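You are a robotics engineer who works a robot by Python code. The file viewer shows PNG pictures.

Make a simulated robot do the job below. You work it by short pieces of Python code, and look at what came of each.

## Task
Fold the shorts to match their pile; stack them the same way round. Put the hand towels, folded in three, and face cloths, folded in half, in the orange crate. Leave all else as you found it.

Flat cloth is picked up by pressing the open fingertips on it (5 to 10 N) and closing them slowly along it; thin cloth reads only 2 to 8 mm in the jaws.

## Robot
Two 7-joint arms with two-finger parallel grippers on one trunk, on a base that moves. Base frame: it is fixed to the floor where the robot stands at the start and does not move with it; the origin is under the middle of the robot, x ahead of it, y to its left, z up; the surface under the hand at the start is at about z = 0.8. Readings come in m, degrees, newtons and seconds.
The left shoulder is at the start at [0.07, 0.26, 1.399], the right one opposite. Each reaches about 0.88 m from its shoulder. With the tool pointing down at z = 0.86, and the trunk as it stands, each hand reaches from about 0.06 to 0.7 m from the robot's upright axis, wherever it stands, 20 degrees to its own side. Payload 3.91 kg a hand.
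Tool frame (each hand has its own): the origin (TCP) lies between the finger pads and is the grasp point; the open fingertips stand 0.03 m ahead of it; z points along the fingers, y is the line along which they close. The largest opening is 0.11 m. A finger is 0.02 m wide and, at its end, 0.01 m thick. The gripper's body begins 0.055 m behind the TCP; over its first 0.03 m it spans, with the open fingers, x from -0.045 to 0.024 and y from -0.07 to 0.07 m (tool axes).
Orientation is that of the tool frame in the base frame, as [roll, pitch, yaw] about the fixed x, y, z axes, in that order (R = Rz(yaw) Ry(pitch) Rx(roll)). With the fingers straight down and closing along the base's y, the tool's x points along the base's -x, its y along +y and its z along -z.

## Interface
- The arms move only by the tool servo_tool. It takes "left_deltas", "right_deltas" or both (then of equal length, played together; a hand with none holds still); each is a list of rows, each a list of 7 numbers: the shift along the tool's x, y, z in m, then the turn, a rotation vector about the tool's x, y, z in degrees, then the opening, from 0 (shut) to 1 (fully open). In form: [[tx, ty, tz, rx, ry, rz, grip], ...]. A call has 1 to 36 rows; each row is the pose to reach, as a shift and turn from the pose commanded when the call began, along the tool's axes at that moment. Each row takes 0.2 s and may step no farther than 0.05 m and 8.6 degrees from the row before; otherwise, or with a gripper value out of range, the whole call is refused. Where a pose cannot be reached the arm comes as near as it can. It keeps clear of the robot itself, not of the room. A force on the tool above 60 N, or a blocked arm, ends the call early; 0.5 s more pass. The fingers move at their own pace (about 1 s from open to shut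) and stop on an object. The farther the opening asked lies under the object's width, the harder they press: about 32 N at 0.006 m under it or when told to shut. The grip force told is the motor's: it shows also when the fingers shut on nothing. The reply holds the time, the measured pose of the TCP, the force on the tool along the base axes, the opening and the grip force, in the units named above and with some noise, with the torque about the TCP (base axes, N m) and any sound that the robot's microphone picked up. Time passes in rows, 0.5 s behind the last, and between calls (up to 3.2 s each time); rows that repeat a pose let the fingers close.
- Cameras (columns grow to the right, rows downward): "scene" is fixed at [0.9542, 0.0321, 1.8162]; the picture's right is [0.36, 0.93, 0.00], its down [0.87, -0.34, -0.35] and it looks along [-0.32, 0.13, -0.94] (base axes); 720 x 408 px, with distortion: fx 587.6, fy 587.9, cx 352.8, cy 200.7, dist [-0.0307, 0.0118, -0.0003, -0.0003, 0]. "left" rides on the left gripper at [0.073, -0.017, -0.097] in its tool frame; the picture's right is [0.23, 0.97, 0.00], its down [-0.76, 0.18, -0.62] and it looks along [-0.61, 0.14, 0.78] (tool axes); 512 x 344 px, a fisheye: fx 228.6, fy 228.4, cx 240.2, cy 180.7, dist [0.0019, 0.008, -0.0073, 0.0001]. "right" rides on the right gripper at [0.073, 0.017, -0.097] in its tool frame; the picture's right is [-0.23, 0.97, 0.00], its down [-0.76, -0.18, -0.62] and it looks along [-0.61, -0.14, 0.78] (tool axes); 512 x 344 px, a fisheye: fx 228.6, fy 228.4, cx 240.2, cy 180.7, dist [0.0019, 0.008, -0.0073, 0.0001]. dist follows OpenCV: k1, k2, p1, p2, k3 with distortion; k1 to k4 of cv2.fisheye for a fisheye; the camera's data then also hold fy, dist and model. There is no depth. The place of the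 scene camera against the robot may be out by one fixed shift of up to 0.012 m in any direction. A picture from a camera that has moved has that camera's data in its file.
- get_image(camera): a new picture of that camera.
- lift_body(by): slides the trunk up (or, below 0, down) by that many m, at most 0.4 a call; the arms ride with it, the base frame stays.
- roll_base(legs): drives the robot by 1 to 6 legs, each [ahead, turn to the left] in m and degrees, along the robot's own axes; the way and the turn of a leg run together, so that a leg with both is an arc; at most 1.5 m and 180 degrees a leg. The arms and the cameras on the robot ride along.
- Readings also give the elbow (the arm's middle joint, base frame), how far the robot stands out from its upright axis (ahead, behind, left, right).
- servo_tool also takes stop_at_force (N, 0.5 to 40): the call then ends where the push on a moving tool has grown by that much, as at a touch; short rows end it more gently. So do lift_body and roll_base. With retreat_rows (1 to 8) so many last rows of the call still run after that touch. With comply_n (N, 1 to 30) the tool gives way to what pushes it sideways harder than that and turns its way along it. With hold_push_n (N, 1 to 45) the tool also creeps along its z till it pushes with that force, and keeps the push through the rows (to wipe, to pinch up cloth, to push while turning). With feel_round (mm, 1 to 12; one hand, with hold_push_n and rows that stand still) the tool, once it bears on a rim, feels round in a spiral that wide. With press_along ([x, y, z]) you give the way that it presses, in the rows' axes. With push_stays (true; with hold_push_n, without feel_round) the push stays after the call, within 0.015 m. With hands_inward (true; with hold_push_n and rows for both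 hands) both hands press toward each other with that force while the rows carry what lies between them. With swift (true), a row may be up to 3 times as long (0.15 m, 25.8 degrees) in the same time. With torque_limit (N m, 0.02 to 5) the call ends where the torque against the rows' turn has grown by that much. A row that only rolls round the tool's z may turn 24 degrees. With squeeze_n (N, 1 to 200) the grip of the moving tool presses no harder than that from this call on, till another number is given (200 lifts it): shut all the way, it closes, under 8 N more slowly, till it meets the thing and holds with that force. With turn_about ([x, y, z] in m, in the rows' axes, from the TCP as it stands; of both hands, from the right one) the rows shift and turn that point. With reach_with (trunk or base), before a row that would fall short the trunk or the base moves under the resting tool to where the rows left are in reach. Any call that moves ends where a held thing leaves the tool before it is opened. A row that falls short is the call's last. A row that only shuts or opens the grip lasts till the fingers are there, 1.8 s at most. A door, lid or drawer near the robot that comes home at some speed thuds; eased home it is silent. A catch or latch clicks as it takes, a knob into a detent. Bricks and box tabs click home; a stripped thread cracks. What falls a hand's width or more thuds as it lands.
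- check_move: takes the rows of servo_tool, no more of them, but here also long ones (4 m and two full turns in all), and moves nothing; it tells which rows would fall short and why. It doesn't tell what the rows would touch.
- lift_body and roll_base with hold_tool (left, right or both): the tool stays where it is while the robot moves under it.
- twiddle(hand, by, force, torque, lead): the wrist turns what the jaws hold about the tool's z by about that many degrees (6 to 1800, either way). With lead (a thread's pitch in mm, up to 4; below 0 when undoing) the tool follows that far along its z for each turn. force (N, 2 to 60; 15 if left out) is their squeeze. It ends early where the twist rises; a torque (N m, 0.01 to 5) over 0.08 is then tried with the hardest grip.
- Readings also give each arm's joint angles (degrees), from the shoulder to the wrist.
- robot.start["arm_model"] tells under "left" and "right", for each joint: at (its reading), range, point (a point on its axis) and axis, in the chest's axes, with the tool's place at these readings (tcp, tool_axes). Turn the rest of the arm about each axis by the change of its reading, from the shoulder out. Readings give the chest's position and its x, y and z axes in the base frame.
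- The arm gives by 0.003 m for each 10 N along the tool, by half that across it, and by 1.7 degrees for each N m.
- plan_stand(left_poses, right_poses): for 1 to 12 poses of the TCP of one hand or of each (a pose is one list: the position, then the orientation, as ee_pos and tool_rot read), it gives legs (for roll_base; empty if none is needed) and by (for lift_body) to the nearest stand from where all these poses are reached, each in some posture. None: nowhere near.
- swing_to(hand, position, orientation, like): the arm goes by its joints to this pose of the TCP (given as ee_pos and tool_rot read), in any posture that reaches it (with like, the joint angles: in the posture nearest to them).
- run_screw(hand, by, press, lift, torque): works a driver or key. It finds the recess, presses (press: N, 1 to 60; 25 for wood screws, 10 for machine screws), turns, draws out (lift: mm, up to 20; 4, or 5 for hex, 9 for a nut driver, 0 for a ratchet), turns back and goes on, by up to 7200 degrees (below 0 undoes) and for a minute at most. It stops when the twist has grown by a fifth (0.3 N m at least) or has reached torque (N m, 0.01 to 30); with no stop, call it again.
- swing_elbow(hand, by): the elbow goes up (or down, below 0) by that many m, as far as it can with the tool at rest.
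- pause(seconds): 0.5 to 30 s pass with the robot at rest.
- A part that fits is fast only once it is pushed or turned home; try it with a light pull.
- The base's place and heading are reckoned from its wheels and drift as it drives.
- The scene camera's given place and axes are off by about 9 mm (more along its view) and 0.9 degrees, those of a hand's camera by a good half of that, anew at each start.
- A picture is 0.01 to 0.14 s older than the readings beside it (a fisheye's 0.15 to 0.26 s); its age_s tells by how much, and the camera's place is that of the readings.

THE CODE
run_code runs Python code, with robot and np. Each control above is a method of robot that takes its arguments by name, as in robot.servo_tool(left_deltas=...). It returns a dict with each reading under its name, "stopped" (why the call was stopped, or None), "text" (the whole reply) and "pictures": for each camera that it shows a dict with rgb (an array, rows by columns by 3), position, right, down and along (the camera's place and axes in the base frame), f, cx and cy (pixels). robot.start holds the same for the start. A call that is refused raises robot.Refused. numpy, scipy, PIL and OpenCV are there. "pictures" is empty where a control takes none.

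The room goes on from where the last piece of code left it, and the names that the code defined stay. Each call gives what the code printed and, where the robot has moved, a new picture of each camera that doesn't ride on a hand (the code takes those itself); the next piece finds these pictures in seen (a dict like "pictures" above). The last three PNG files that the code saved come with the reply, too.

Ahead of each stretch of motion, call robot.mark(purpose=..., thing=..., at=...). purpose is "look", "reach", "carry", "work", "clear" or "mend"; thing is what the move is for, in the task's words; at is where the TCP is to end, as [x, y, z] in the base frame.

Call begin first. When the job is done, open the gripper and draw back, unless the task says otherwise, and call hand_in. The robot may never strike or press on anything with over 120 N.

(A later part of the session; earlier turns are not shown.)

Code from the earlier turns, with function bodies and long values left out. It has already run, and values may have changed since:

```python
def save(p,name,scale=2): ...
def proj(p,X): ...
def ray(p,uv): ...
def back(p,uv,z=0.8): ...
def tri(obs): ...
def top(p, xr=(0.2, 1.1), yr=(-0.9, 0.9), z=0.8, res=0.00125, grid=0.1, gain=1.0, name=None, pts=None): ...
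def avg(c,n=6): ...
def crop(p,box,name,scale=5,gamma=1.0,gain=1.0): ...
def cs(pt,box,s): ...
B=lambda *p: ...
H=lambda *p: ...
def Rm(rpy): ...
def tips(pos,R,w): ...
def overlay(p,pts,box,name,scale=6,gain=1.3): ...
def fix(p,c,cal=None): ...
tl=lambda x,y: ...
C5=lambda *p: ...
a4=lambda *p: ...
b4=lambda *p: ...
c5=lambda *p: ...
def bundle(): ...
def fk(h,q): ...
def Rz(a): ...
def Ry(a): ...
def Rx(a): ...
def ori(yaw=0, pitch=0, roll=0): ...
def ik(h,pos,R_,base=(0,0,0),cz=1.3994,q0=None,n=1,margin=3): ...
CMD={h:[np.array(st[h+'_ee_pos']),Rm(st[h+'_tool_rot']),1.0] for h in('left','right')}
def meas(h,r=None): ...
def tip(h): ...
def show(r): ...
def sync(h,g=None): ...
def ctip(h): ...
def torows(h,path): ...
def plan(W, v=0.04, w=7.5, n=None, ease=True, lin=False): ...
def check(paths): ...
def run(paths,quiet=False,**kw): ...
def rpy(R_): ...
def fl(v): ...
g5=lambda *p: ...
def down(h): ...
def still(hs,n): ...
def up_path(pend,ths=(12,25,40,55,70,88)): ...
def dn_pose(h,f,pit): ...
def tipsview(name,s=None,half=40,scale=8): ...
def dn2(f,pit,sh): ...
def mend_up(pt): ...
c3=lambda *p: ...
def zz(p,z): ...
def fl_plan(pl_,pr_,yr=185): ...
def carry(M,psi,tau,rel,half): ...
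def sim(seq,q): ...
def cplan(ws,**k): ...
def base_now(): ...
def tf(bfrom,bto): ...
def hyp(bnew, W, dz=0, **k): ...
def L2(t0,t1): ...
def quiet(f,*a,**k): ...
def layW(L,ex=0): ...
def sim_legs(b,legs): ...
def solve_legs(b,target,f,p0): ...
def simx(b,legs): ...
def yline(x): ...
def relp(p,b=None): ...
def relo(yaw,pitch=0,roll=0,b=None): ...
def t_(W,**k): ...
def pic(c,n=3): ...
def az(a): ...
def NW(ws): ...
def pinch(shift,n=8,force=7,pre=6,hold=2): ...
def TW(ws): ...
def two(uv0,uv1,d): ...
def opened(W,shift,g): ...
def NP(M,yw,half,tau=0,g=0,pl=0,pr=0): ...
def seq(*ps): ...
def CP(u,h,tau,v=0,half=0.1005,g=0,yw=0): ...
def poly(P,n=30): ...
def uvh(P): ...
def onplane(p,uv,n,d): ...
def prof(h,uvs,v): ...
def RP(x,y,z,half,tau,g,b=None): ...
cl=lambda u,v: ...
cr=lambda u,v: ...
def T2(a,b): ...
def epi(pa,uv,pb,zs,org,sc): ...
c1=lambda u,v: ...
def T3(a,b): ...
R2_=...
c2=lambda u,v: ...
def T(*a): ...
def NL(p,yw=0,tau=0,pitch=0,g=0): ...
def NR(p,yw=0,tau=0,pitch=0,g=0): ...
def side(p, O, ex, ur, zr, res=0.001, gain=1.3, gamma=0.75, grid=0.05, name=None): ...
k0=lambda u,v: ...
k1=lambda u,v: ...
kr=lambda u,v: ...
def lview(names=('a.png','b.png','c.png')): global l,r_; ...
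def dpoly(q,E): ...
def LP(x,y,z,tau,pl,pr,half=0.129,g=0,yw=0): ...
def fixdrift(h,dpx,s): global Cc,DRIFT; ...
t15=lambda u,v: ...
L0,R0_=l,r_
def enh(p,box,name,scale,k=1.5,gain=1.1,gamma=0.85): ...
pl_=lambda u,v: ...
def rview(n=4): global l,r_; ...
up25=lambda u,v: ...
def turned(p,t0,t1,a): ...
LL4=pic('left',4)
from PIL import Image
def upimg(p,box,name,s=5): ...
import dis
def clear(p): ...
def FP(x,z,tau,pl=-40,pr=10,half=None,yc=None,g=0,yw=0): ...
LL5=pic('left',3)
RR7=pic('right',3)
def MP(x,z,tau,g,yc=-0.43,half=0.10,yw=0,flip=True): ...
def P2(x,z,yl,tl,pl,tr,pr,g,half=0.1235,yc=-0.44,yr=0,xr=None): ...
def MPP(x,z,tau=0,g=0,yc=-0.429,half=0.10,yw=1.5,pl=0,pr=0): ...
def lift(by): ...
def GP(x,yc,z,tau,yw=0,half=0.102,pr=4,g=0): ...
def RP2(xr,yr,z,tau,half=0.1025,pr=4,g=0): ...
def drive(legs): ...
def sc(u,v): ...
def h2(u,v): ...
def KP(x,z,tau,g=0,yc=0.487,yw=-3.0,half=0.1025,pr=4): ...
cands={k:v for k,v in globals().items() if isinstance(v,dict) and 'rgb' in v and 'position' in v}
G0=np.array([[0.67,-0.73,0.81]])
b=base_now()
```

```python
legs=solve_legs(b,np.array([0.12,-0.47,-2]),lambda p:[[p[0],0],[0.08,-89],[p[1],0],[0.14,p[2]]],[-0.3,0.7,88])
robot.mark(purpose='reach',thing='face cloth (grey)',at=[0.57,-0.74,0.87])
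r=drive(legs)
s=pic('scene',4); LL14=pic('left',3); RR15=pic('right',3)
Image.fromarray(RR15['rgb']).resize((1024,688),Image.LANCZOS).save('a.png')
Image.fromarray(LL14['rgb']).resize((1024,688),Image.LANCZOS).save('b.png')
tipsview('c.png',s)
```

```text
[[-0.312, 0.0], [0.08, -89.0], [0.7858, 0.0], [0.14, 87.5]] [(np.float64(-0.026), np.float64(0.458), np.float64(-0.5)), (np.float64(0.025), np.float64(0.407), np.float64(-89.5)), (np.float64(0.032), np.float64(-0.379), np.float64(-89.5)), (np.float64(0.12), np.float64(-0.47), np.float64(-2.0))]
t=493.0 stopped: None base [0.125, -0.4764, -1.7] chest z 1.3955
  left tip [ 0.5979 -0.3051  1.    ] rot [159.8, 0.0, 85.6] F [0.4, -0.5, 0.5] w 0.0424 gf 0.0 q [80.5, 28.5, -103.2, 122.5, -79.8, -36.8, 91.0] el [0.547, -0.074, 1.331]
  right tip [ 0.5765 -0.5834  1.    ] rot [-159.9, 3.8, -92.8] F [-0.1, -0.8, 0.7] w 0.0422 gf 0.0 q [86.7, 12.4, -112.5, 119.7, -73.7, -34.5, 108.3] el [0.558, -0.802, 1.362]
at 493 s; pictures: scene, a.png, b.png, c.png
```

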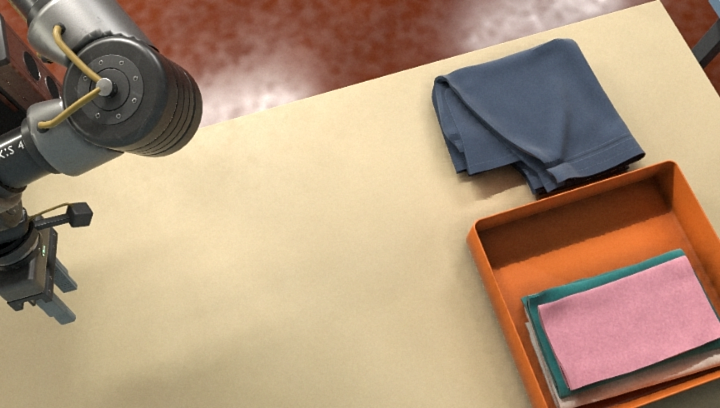

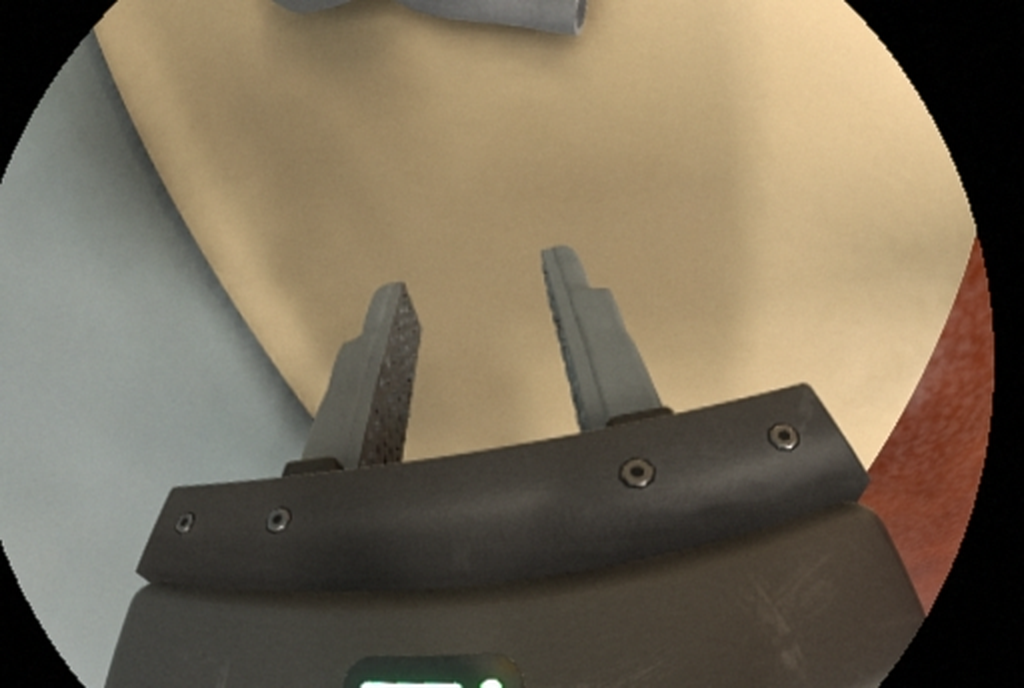

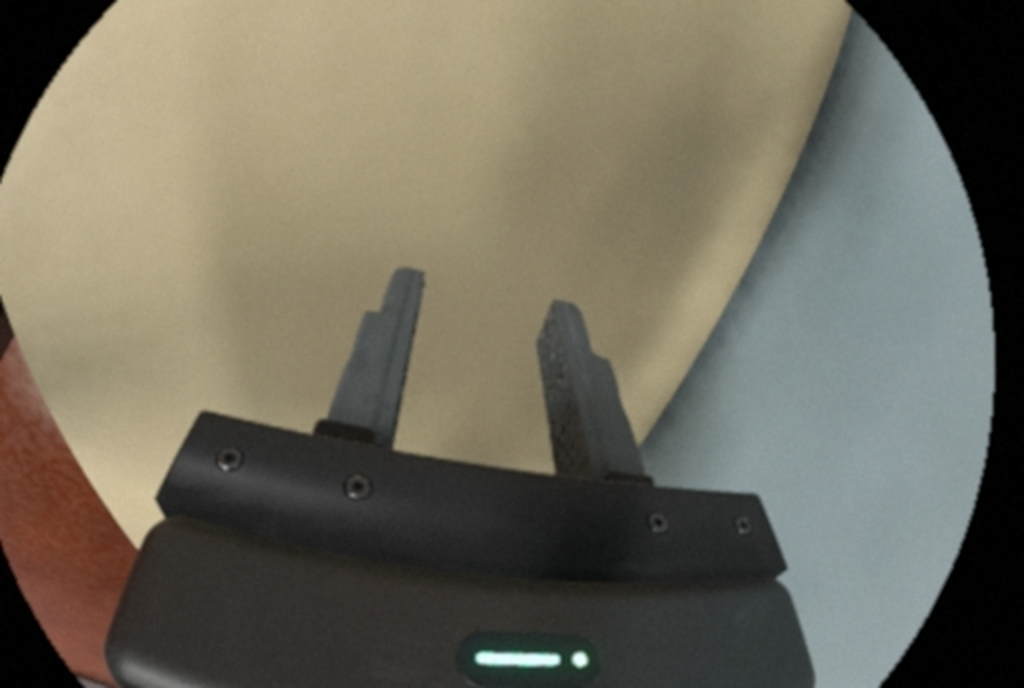

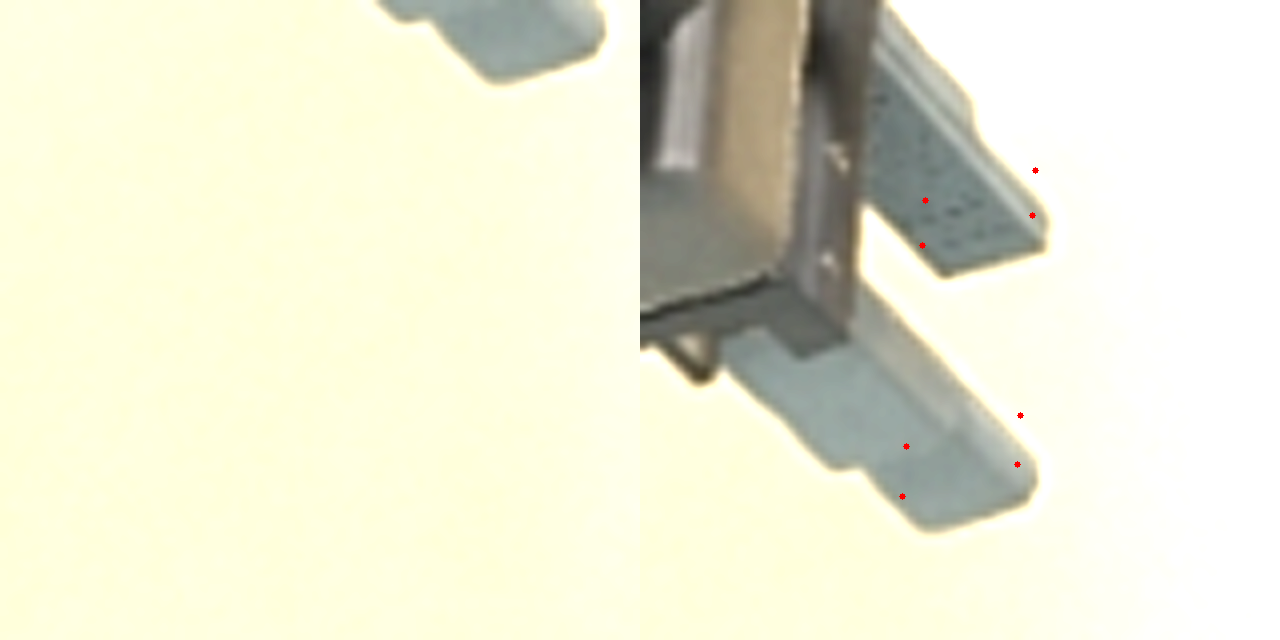

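```python
fixdrift('left',(2.4,4.0),s)
print(back(RR15,[h2(582,33)],0.812))
g36=0.036/0.11
w1=NR([0.57,-0.67,1.0],40,12,-12,0.38); hv=NR([0.56,-0.75,0.96],88,0,-28,g36)
print(t_({'right':[w1,hv]}), np.round(hv[1],2))
r=run(plan({'right':[w1,hv]}))
G1=pic('right',4)
Image.fromarray(G1['rgb']).resize((1280,860),Image.LANCZOS).save('a.png')
top(G1,(0.48,0.84),(-0.90,-0.58),z=0.805,res=0.0004,grid=0.05,gain=1.3,name='b.png')
```

```text
drift [0.0593 0.0041 0.    ] Cc [0.8417 0.4884 0.804 ]
[[ 0.55590176 -0.64090903  0.812     ]]
every row is in reach [[ 0.88 -0.03  0.47]
 [-0.03 -1.   -0.02]
 [ 0.47  0.   -0.88]]
t=496.4 stopped: None base [0.1248, -0.4764, -1.8] chest z 1.3957
  left tip [ 0.5975 -0.3059  1.0001] rot [159.8, -0.1, 85.5] F [-0.3, -0.5, 0.9] w 0.0424 gf 0.0 q [80.4, 28.5, -103.2, 122.5, -79.8, -36.8, 90.9] el [0.547, -0.074, 1.331]
  right tip [ 0.5593 -0.7511  0.9601] rot [-180.0, -28.0, -2.2] F [-0.1, -1.0, 0.7] w 0.0362 gf 0.0 q [81.7, 39.2, -122.8, 127.5, -56.5, -55.3, -10.1] el [0.482, -0.966, 1.334]
  > right joints allow a turn about the tool's z of: [180.0, -160.0]
at 496 s; pictures: scene, a.png, b.png
```

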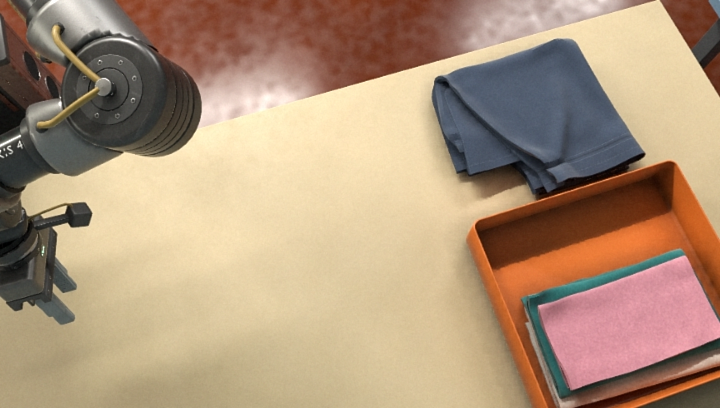

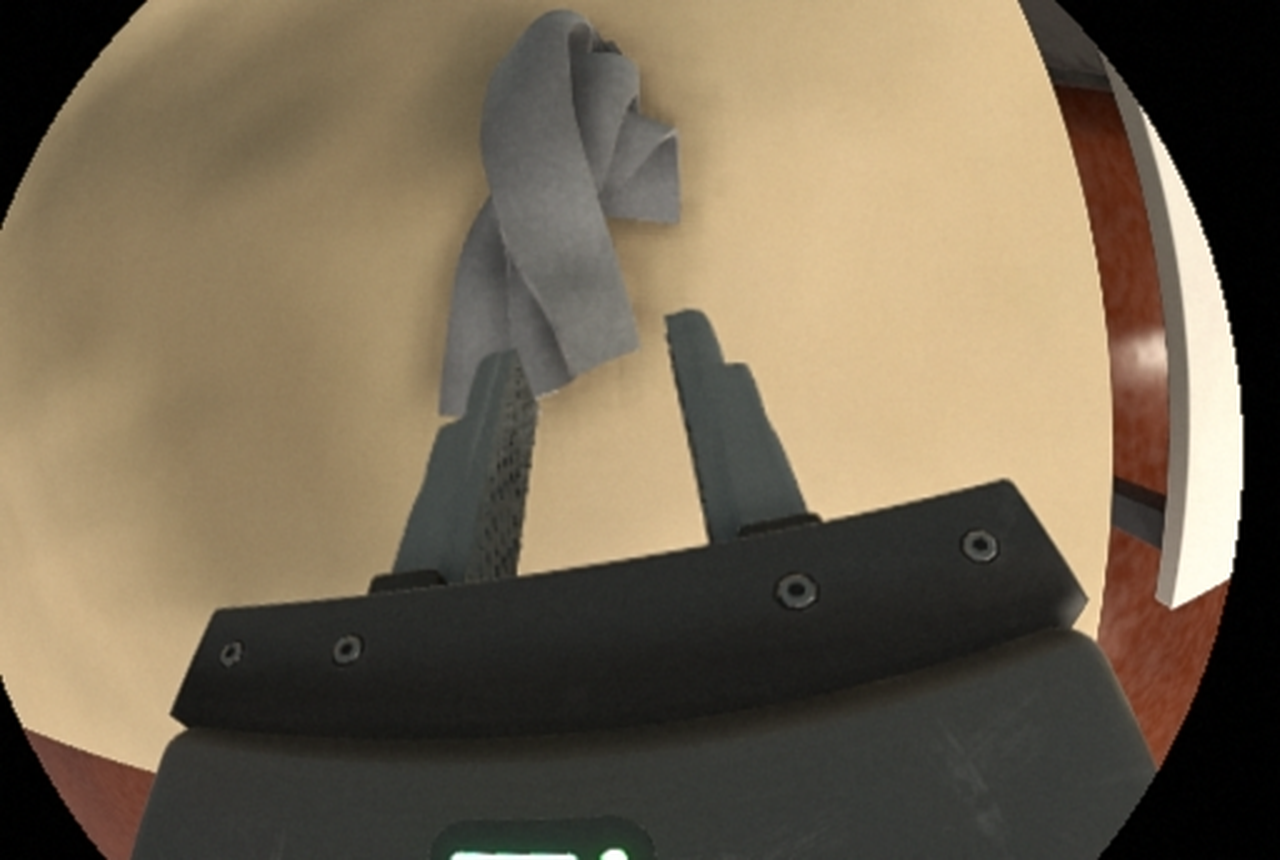

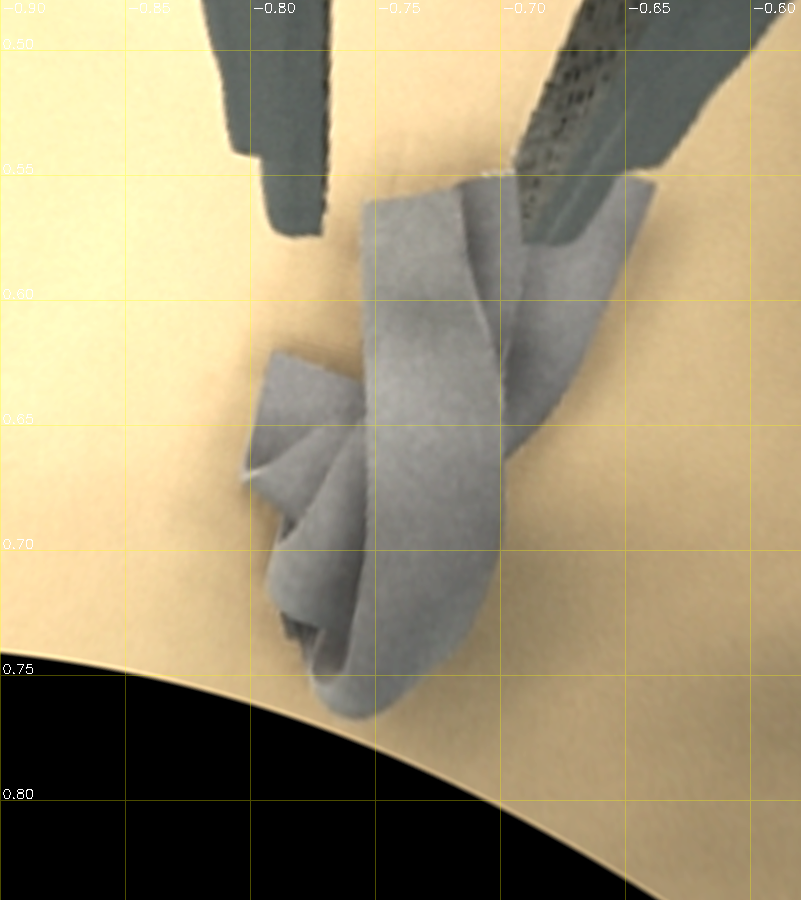

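```python
enh(G1,(160,0,290,180),'a.png',6,gamma=0.7)
enh(RR7,(20,0,150,60),'b.png',8,gamma=0.6,gain=1.3)
ims=[]
for p,box in ((LL5,(315,0,415,70)),(LL4,(205,55,275,140)),(L0,(215,110,320,200))):
    enh(p,box,'t.png',6,gamma=0.65,gain=1.2); ims.append(Image.open('t.png').copy())
W_=sum(i.width for i in ims); H_=max(i.height for i in ims); m=Image.new('RGB',(W_,H_)); x=0
for i in ims: m.paste(i,(x,0)); x+=i.width
import os; os.remove('t.png'); m.save('c.png')
```

```text
at 496 s; pictures: a.png, b.png, c.png
```

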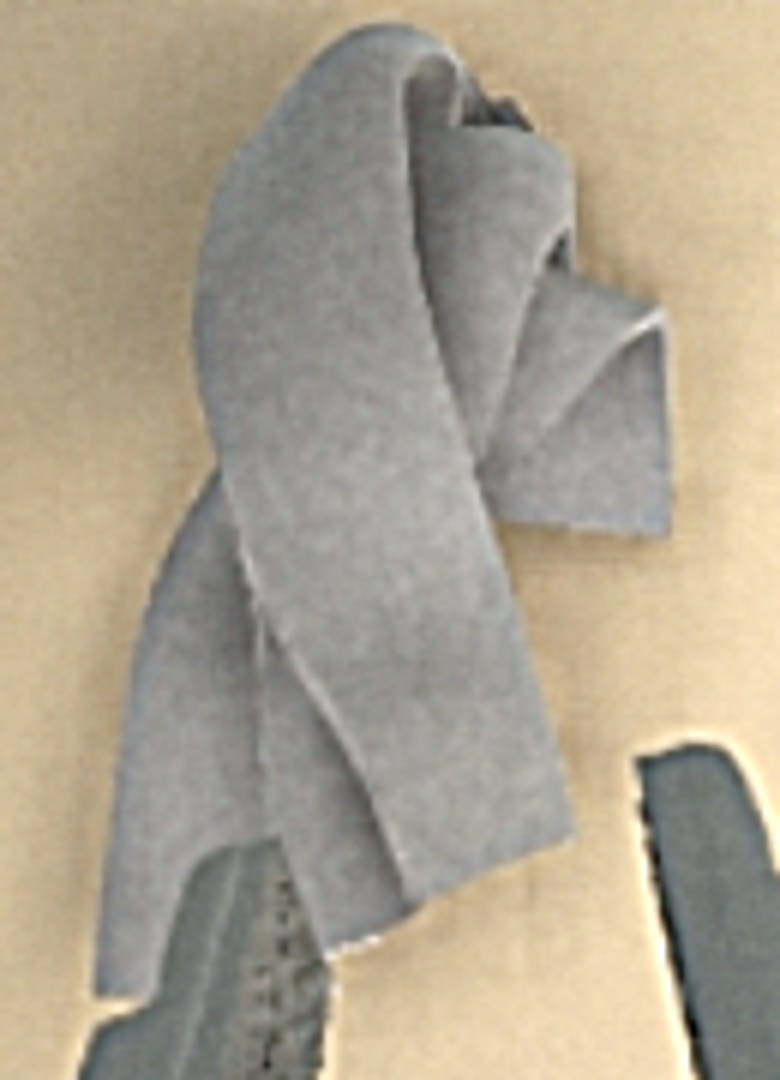

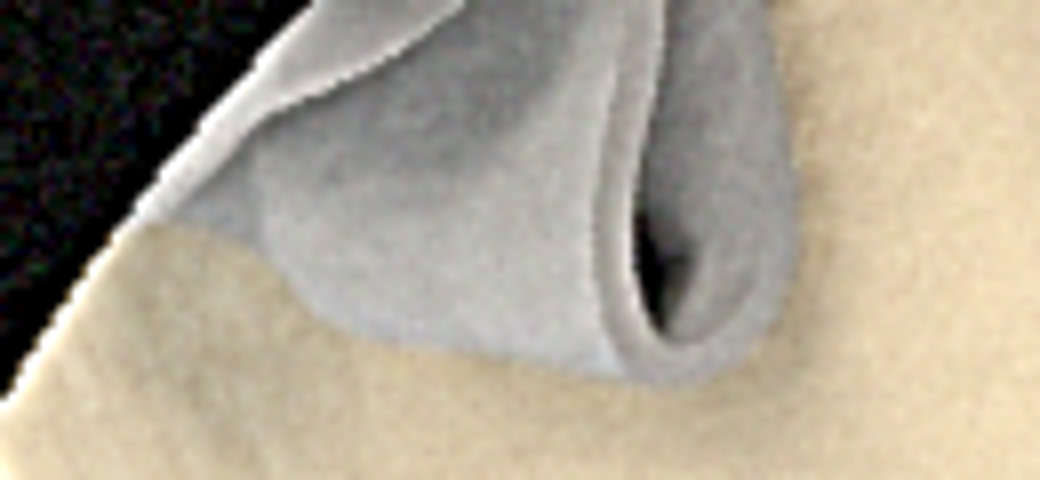

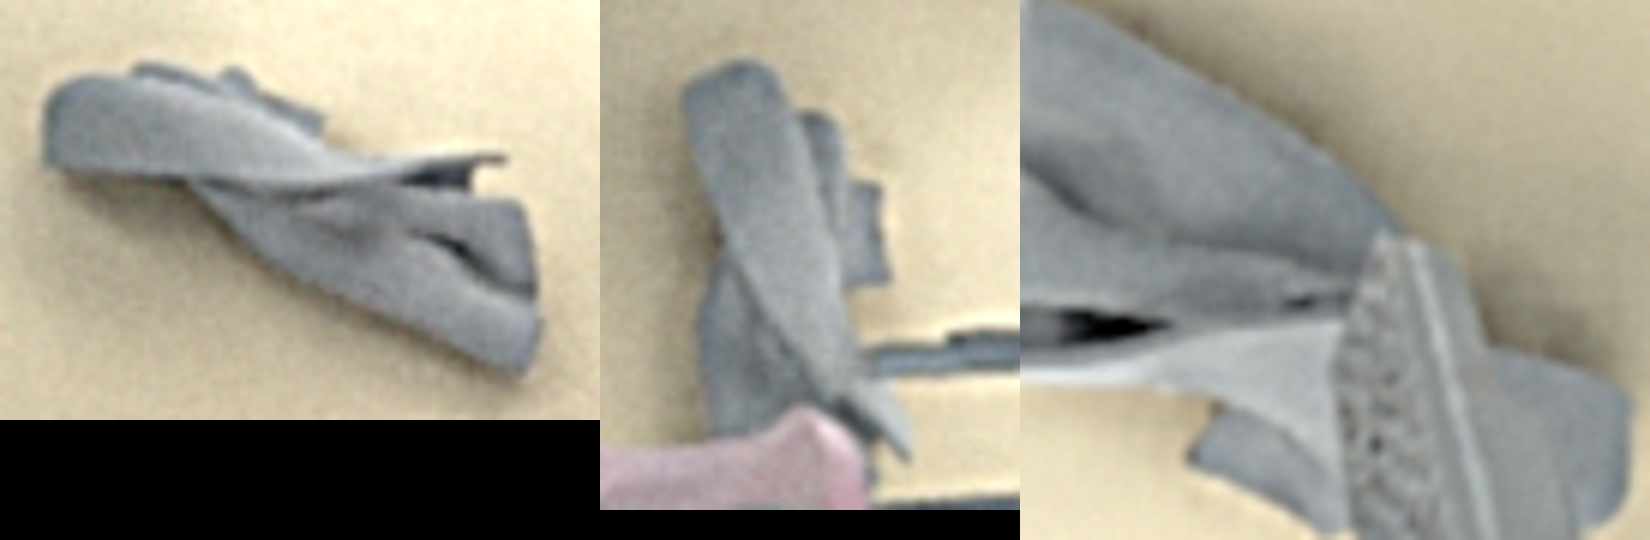

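```python
g30=0.030/0.11
C=np.array([0.621,-0.791,0.803]); dg=np.array([np.cos(np.radians(27)),np.sin(np.radians(27)),0])
M=C+0.012*dg
pre=NR([M[0]-0.006,M[1]-0.006,0.86],27,6,0,g30)
robot.mark(purpose='reach',thing='face cloth (grey)',at=[0.629,-0.787,0.834])
print(t_({'right':[pre,NR([M[0],M[1],0.795],27,6,0,g30)]}))
r=run(plan({'right':[pre]}))
G2=pic('right',4)
Image.fromarray(G2['rgb']).resize((1280,860),Image.LANCZOS).save('a.png')
top(G2,(0.54,0.74),(-0.86,-0.68),z=0.803,res=0.00025,grid=0.02,gain=1.3,name='b.png',pts=[list(C)])
```

```text
every row is in reach
t=499.1 stopped: None base [0.1248, -0.4764, -1.8] chest z 1.3955
  left tip [ 0.5975 -0.3061  1.0002] rot [159.8, -0.1, 85.5] F [-0.1, -0.4, 0.7] w 0.0424 gf 0.1 q [80.5, 28.5, -103.2, 122.5, -79.8, -36.7, 91.0] el [0.547, -0.074, 1.331]
  right tip [ 0.6253 -0.7925  0.8603] rot [-174.0, 0.1, -63.2] F [-0.4, -0.9, 0.7] w 0.0302 gf 0.0 q [71.8, 38.2, -111.4, 86.8, -50.6, -14.2, 17.7] el [0.474, -0.957, 1.286]
  > right joints allow a turn about the tool's z of: [170.0, -200.0]
at 499 s; pictures: scene, a.png, b.png
```

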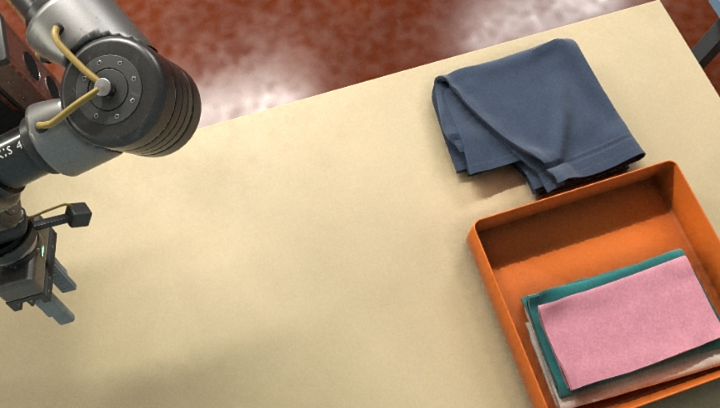

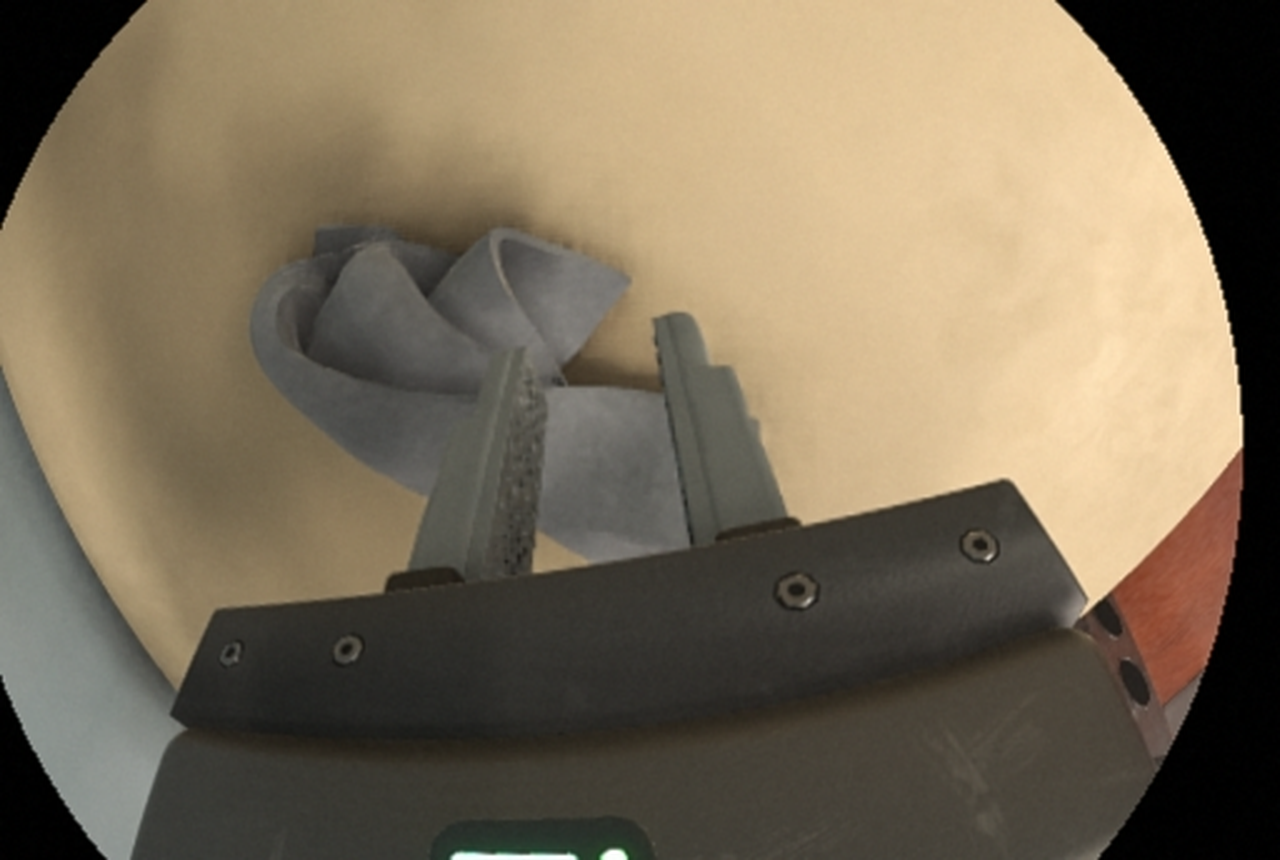

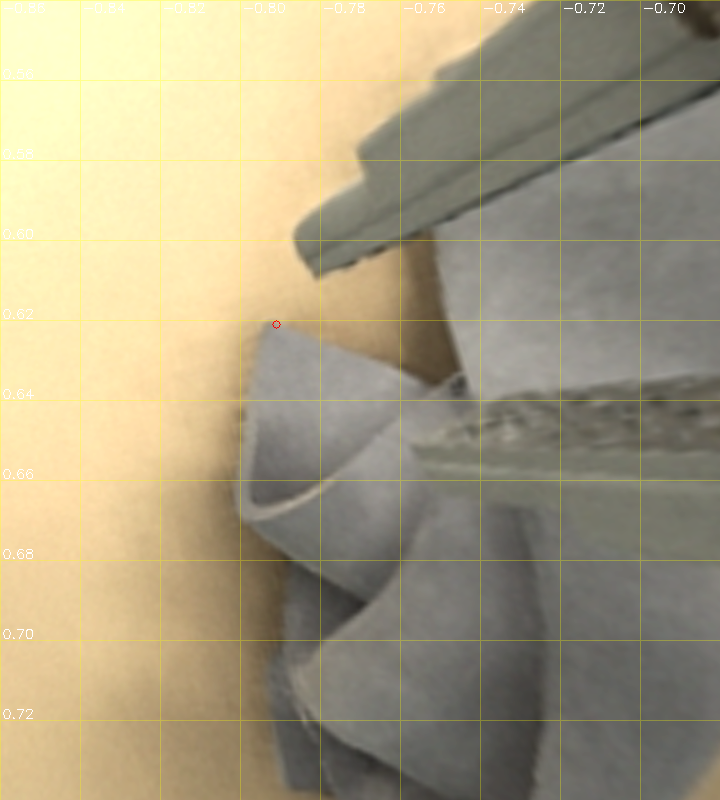

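```python
def p25(u,v): return ((u+.5)/2.5-.5,(v+.5)/2.5-.5)
t0=tip('right'); R0=CMD['right'][1]
for sy in (1,-1):
  for sx in (1,-1):
    P_=t0+R0@np.array([0.01*sx,0.0151*sy,0]); print(sx,sy,np.round(P_,4),np.round((proj(G2,P_[None])[0]+.5)*2.5-.5))
print('corner',T((G1,p25(679,223)),(G2,p25(631,279))))
print('pleat base',T((G1,p25(678,131)),(G2,p25(492,231))))
print('pleat top',T((G1,p25(660,142)),(G2,p25(513,296))))
print('band corner',T((G1,p25(638,347)),(G2,p25(757,420))))
enh(G2,(165,80,285,170),'a.png',8,gamma=0.7)
```

```text
1 1 [ 0.6164 -0.8083  0.8587] [650. 318.]
-1 1 [ 0.6074 -0.7904  0.8587] [665. 386.]
1 -1 [ 0.6432 -0.7946  0.8618] [529. 345.]
-1 -1 [ 0.6341 -0.7768  0.8618] [553. 409.]
corner (array([ 0.6205, -0.7918,  0.7994]), [[0.2, 0.2], [-0.4, 0.1]])
pleat base (array([ 0.667 , -0.8033,  0.8137]), [[-0.1, -0.1], [0.2, -0.0]])
pleat top (array([ 0.6551, -0.7915,  0.833 ]), [[0.5, 0.9], [-1.7, 0.3]])
band corner (array([ 0.561 , -0.7549,  0.8092]), [[0.3, 0.3], [-0.6, 0.1]])
at 499 s; pictures: a.png
```

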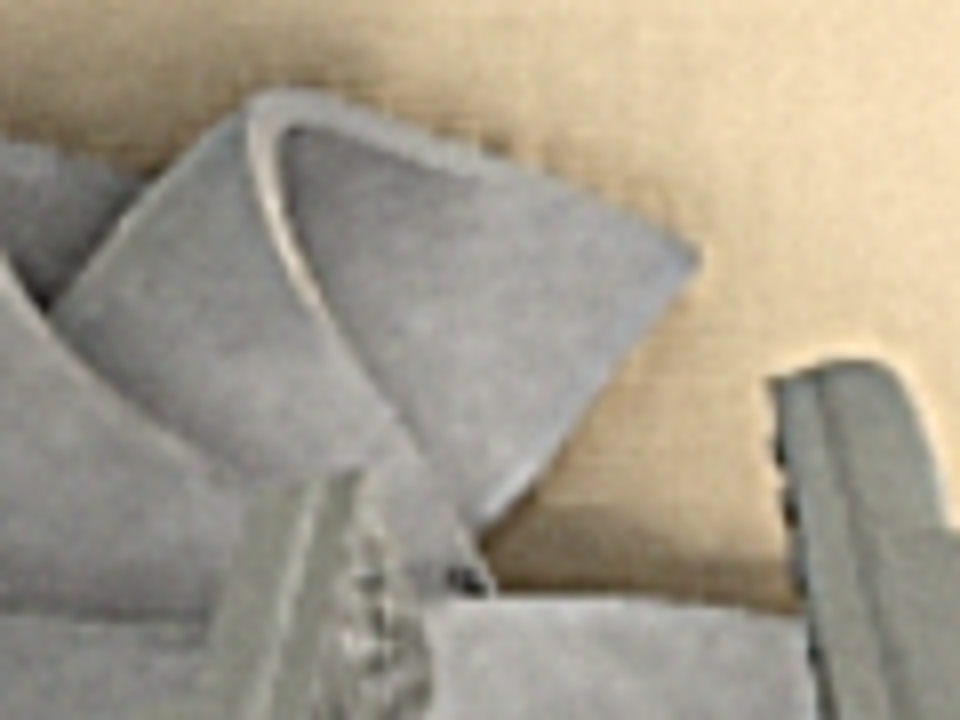

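```python
M=np.array([0.6316,-0.7886,0.0])
def at_(k,z): q=M+k*dg; return NR([q[0],q[1],z],27,6,0,g30)
r=run(plan({'right':[at_(-0.011,0.83),at_(-0.010,0.814),at_(-0.004,0.8085),at_(0,0.806)]},v=0.011),quiet=True)
G3=pic('right',2)
r=pinch({'right':0},n=6,force=6.5,pre=4,hold=3)
G4=pic('right',4)
enh(G3,(165,70,305,190),'a.png',7,gamma=0.7)
enh(G4,(165,70,305,190),'b.png',7,gamma=0.7)
```

```text
t=512.5 stopped: None base [0.1248, -0.4764, -1.8] chest z 1.3956
  left tip [ 0.597  -0.3058  1.0004] rot [159.8, -0.1, 85.5] F [-0.3, -0.3, 0.6] w 0.0424 gf 0.0 q [80.5, 28.5, -103.2, 122.5, -79.8, -36.8, 91.0] el [0.547, -0.074, 1.331]
  right tip [ 0.6316 -0.7893  0.8029] rot [-176.9, -5.5, 54.1] F [0.6, -1.9, 5.7] w 0.0036 gf 32.0 q [70.1, 30.5, -122.2, 70.9, -40.1, 0.5, -102.3] el [0.493, -0.917, 1.265]
  > right joints allow a turn about the tool's z of: [360.0, -80.0]
at 513 s; pictures: scene, a.png, b.png
```

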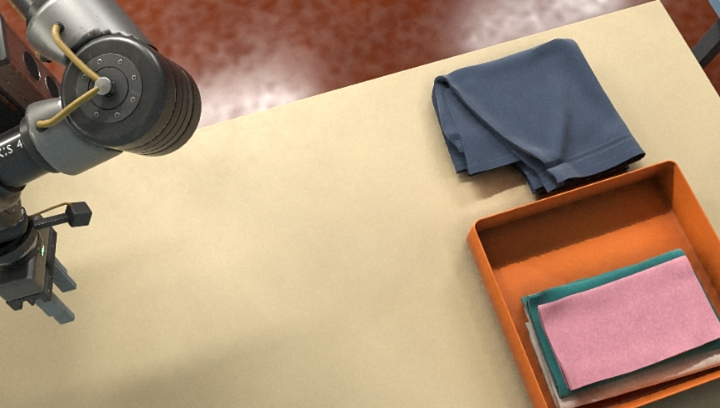

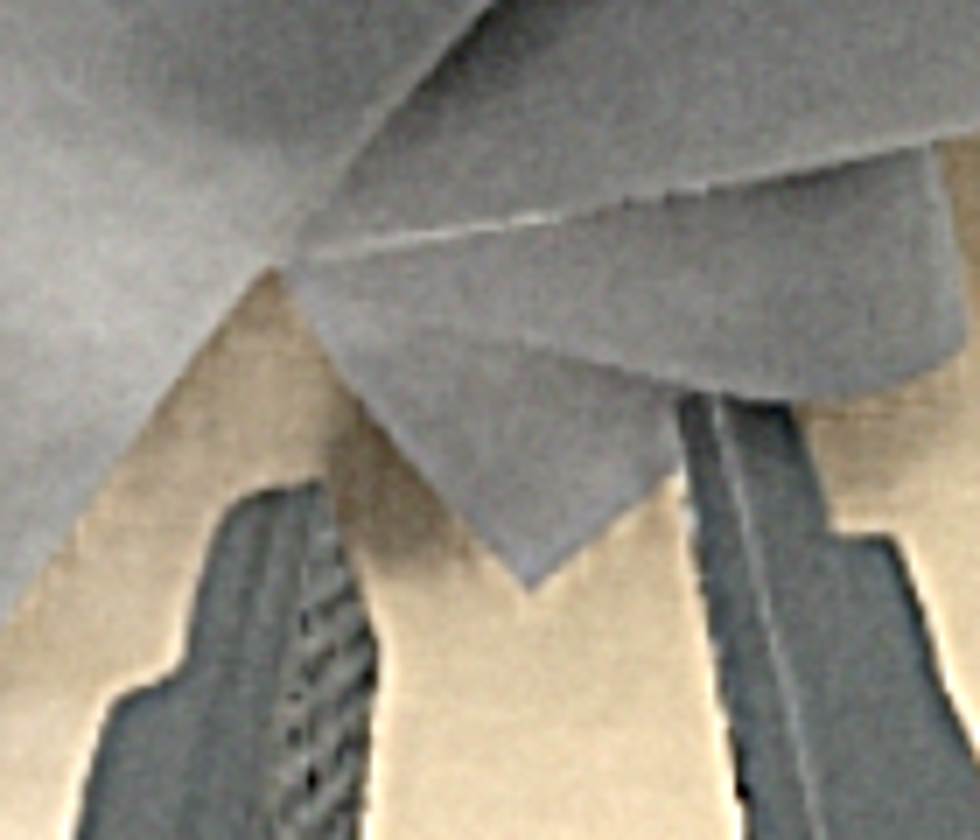

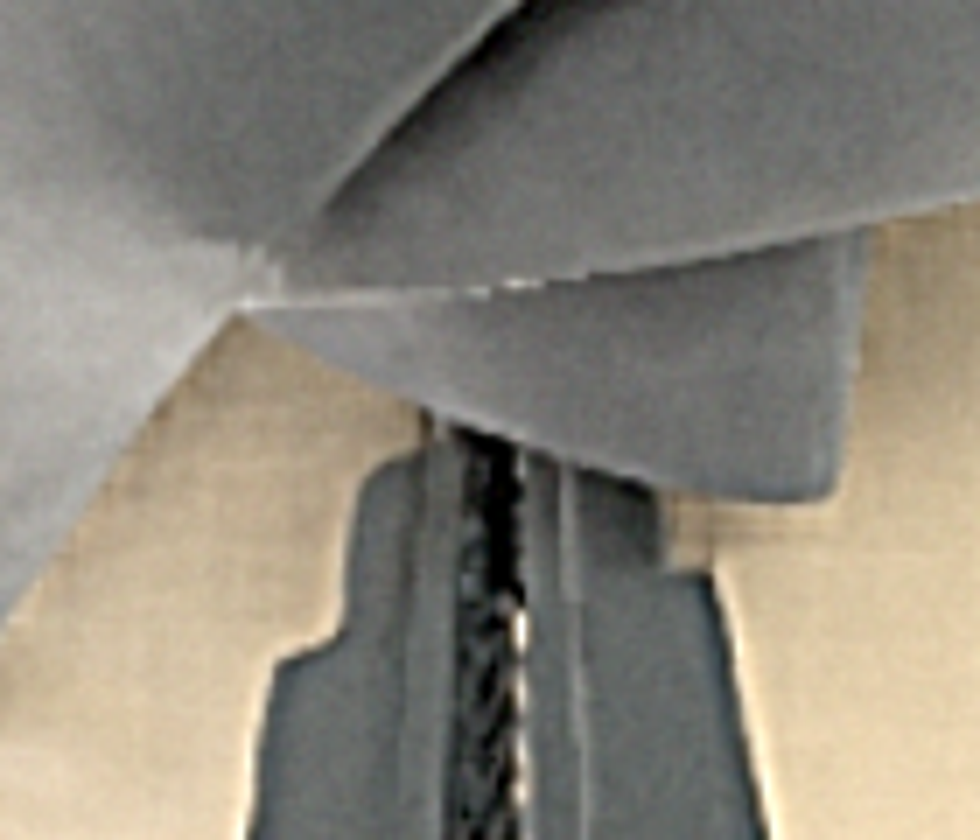

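```python
import types, builtins
def gl_(f):
    out=set()
    def rec(c):
        for ins in dis.get_instructions(c):
            if ins.opname=='LOAD_GLOBAL': out.add(ins.argval)
        for k in c.co_consts:
            if isinstance(k,types.CodeType): rec(k)
    rec(f.__code__); return out
use={}
for k_,v_ in list(globals().items()):
    if isinstance(v_,types.FunctionType) and v_.__globals__ is globals():
        for g_ in gl_(v_):
            if g_ in globals() and not isinstance(globals()[g_],(types.FunctionType,types.ModuleType,type)): use.setdefault(g_,[]).append(k_)
for k_,v_ in use.items(): print(k_,v_)
Rbad=R0.copy(); R0=np.eye(3); B_=NR([0,0,0],0,0,0,0)[1]
from scipy.spatial.transform import Rotation as Rot_
R0=B_.T@Rot_.from_euler('xyz',[180,0,-90],degrees=True).as_matrix(); R0=np.round(R0,9); print(R0)
print(rpy(NR([0,0,0],27,6,0,0)[1]), rpy(NL([0,0,0],-135,20,-35,0)[1]), rpy(NR([0,0,0],-26,3,75,0)[1]))
Image.fromarray(G4['rgb']).resize((1280,860),Image.LANCZOS).save('a.png')
```

```text
robot ['avg', 'check', 'run', 'lift', 'drive']
CAL ['fix', 'bundle']
lR ['tl']
lp ['tl']
KNOWN ['bundle']
ZT ['bundle']
FEAT ['bundle']
AM ['fk', 'ik']
R0 ['ori']
ST ['meas', 'show', 'run', 'tipsview', 'base_now', 'fixdrift', 'lift', 'drive']
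CMD ['sync', 'ctip', 'torows', 'plan', 'run', 'down', 'still', 'pinch']
DRIFT ['pic', 'fixdrift']
zt ['up_path', 'dn_pose', 'fl_plan']
nrm ['up_path', 'dn_pose', 'dn2']
FOLD ['up_path', 'dn_pose', 'dn2']
P_ ['mend_up']
g ['fl_plan']
rel ['cplan', 'layW']
half ['cplan', 'layW']
s ['two']
cyaw ['CP', 'uvh']
Cc ['CP', 'uvh', 'onplane', 'fixdrift']
l ['prof', 'T2', 'lview', 'rview']
nv ['prof']
r_ ['prof', 'T2', 'lview', 'rview']
R0_ ['T3']
R1_ ['T3']
Cc_scene ['fixdrift']
YC ['FP']
HF ['FP']
M ['at_']
dg ['at_']
g30 ['at_']
[[-1. -0. -0.]
 [-0.  1.  0.]
 [ 0.  0. -1.]]
[-173.99999999999997, 0.0, -63.000000000000014] [156.04319675545122, -32.614607148306575, -31.532165774253503] [-168.5530581479212, 74.70969586765892, -104.94810433361008]
at 513 s; pictures: a.png
```

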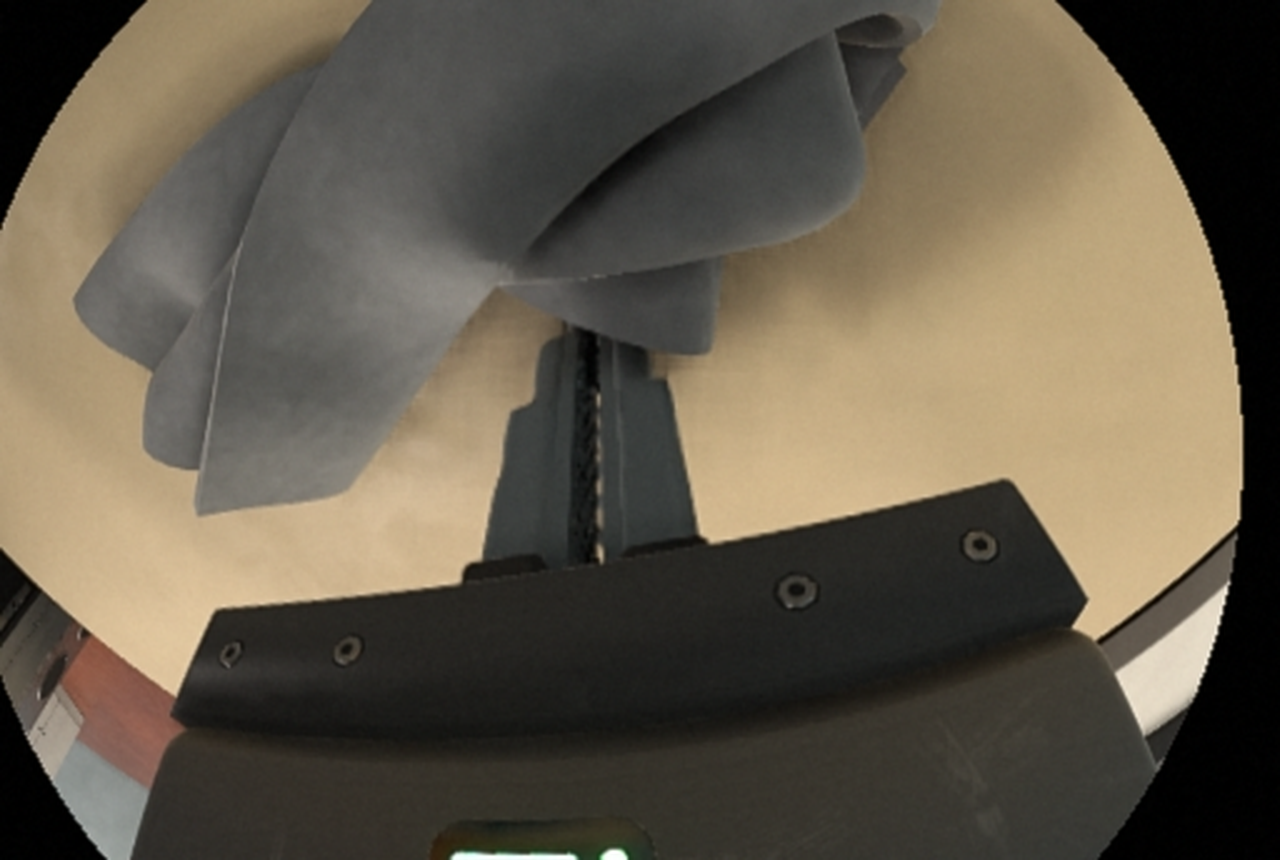

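```python
t_r=ctip('right'); Rr=CMD['right'][1]
g36=0.036/0.11
Wr=[(t_r+[0,0,0.04],Rr,0.0), NR([0.64,-0.775,0.95],118,3,0,0), NR([0.65,-0.735,1.09],70,15,12,0), NR([0.655,-0.69,1.20],25,24,28,0), NR([0.655,-0.665,1.245],0,25,35,0)]
Wl=[NL([0.597,-0.306,1.0],-4,20,2,0.38),NL([0.60,-0.33,1.0],-4,16,18,0.37),NL([0.605,-0.38,1.005],-2,10,42,0.35),NL([0.615,-0.43,1.01],0,4,65,0.34),NL([0.62,-0.455,1.015],0,2,75,g36)]
print(t_({'right':Wr,'left':Wl},v=0.035))
Pp=plan({'right':Wr,'left':Wl},v=0.035); print(len(Pp['right']))
for h_ in ('right','left'): print(h_,[np.round(rpy(q[1])).tolist() for q in Pp[h_][::4]])
```

```text
every row is in reach
23
right [[-177.0, -5.0, 54.0], [-177.0, -1.0, 34.0], [-170.0, 4.0, 7.0], [-164.0, 12.0, -18.0], [-156.0, 20.0, -42.0], [-151.0, 29.0, -66.0]]
left [[160.0, 1.0, 86.0], [163.0, 14.0, 82.0], [165.0, 28.0, 80.0], [167.0, 42.0, 79.0], [169.0, 58.0, 80.0], [172.0, 71.0, 82.0]]
at 513 s; pictures: scene
```

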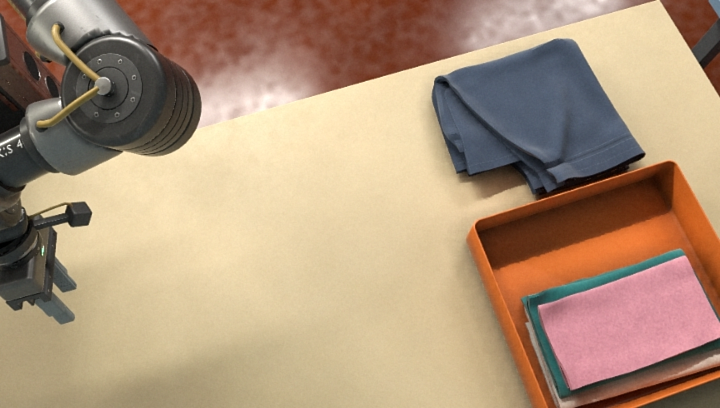

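```python
robot.mark(purpose='work',thing='face cloth (grey)',at=[0.645,-0.68,1.267])
r=run(Pp)
GL1=pic('left',4); GR1=pic('right',3)
Image.fromarray(GL1['rgb']).rotate(180).resize((1280,860),Image.LANCZOS).save('a.png')
Image.fromarray(GR1['rgb']).resize((1024,688),Image.LANCZOS).save('b.png')
```

```text
t=517.8 stopped: None base [0.1248, -0.4764, -1.8] chest z 1.3953
  left tip [ 0.6192 -0.456   1.0151] rot [173.3, 74.8, 83.6] F [-0.7, -0.5, 0.0] w 0.0364 gf 0.0 q [52.4, 38.6, -87.0, 91.1, -14.7, 26.0, 44.7] el [0.458, -0.013, 1.204]
  right tip [ 0.6552 -0.6653  1.2428] rot [-150.6, 31.4, -73.4] F [0.1, -1.3, -0.3] w 0.0034 gf 32.2 q [93.9, 53.0, -80.0, 119.3, -58.4, 3.2, 60.2] el [0.427, -1.029, 1.418]
  > left joints allow a turn about the tool's z of: [240.0, -150.0]
  > right joints allow a turn about the tool's z of: [110.0, -230.0]
at 518 s; pictures: scene, a.png, b.png
```

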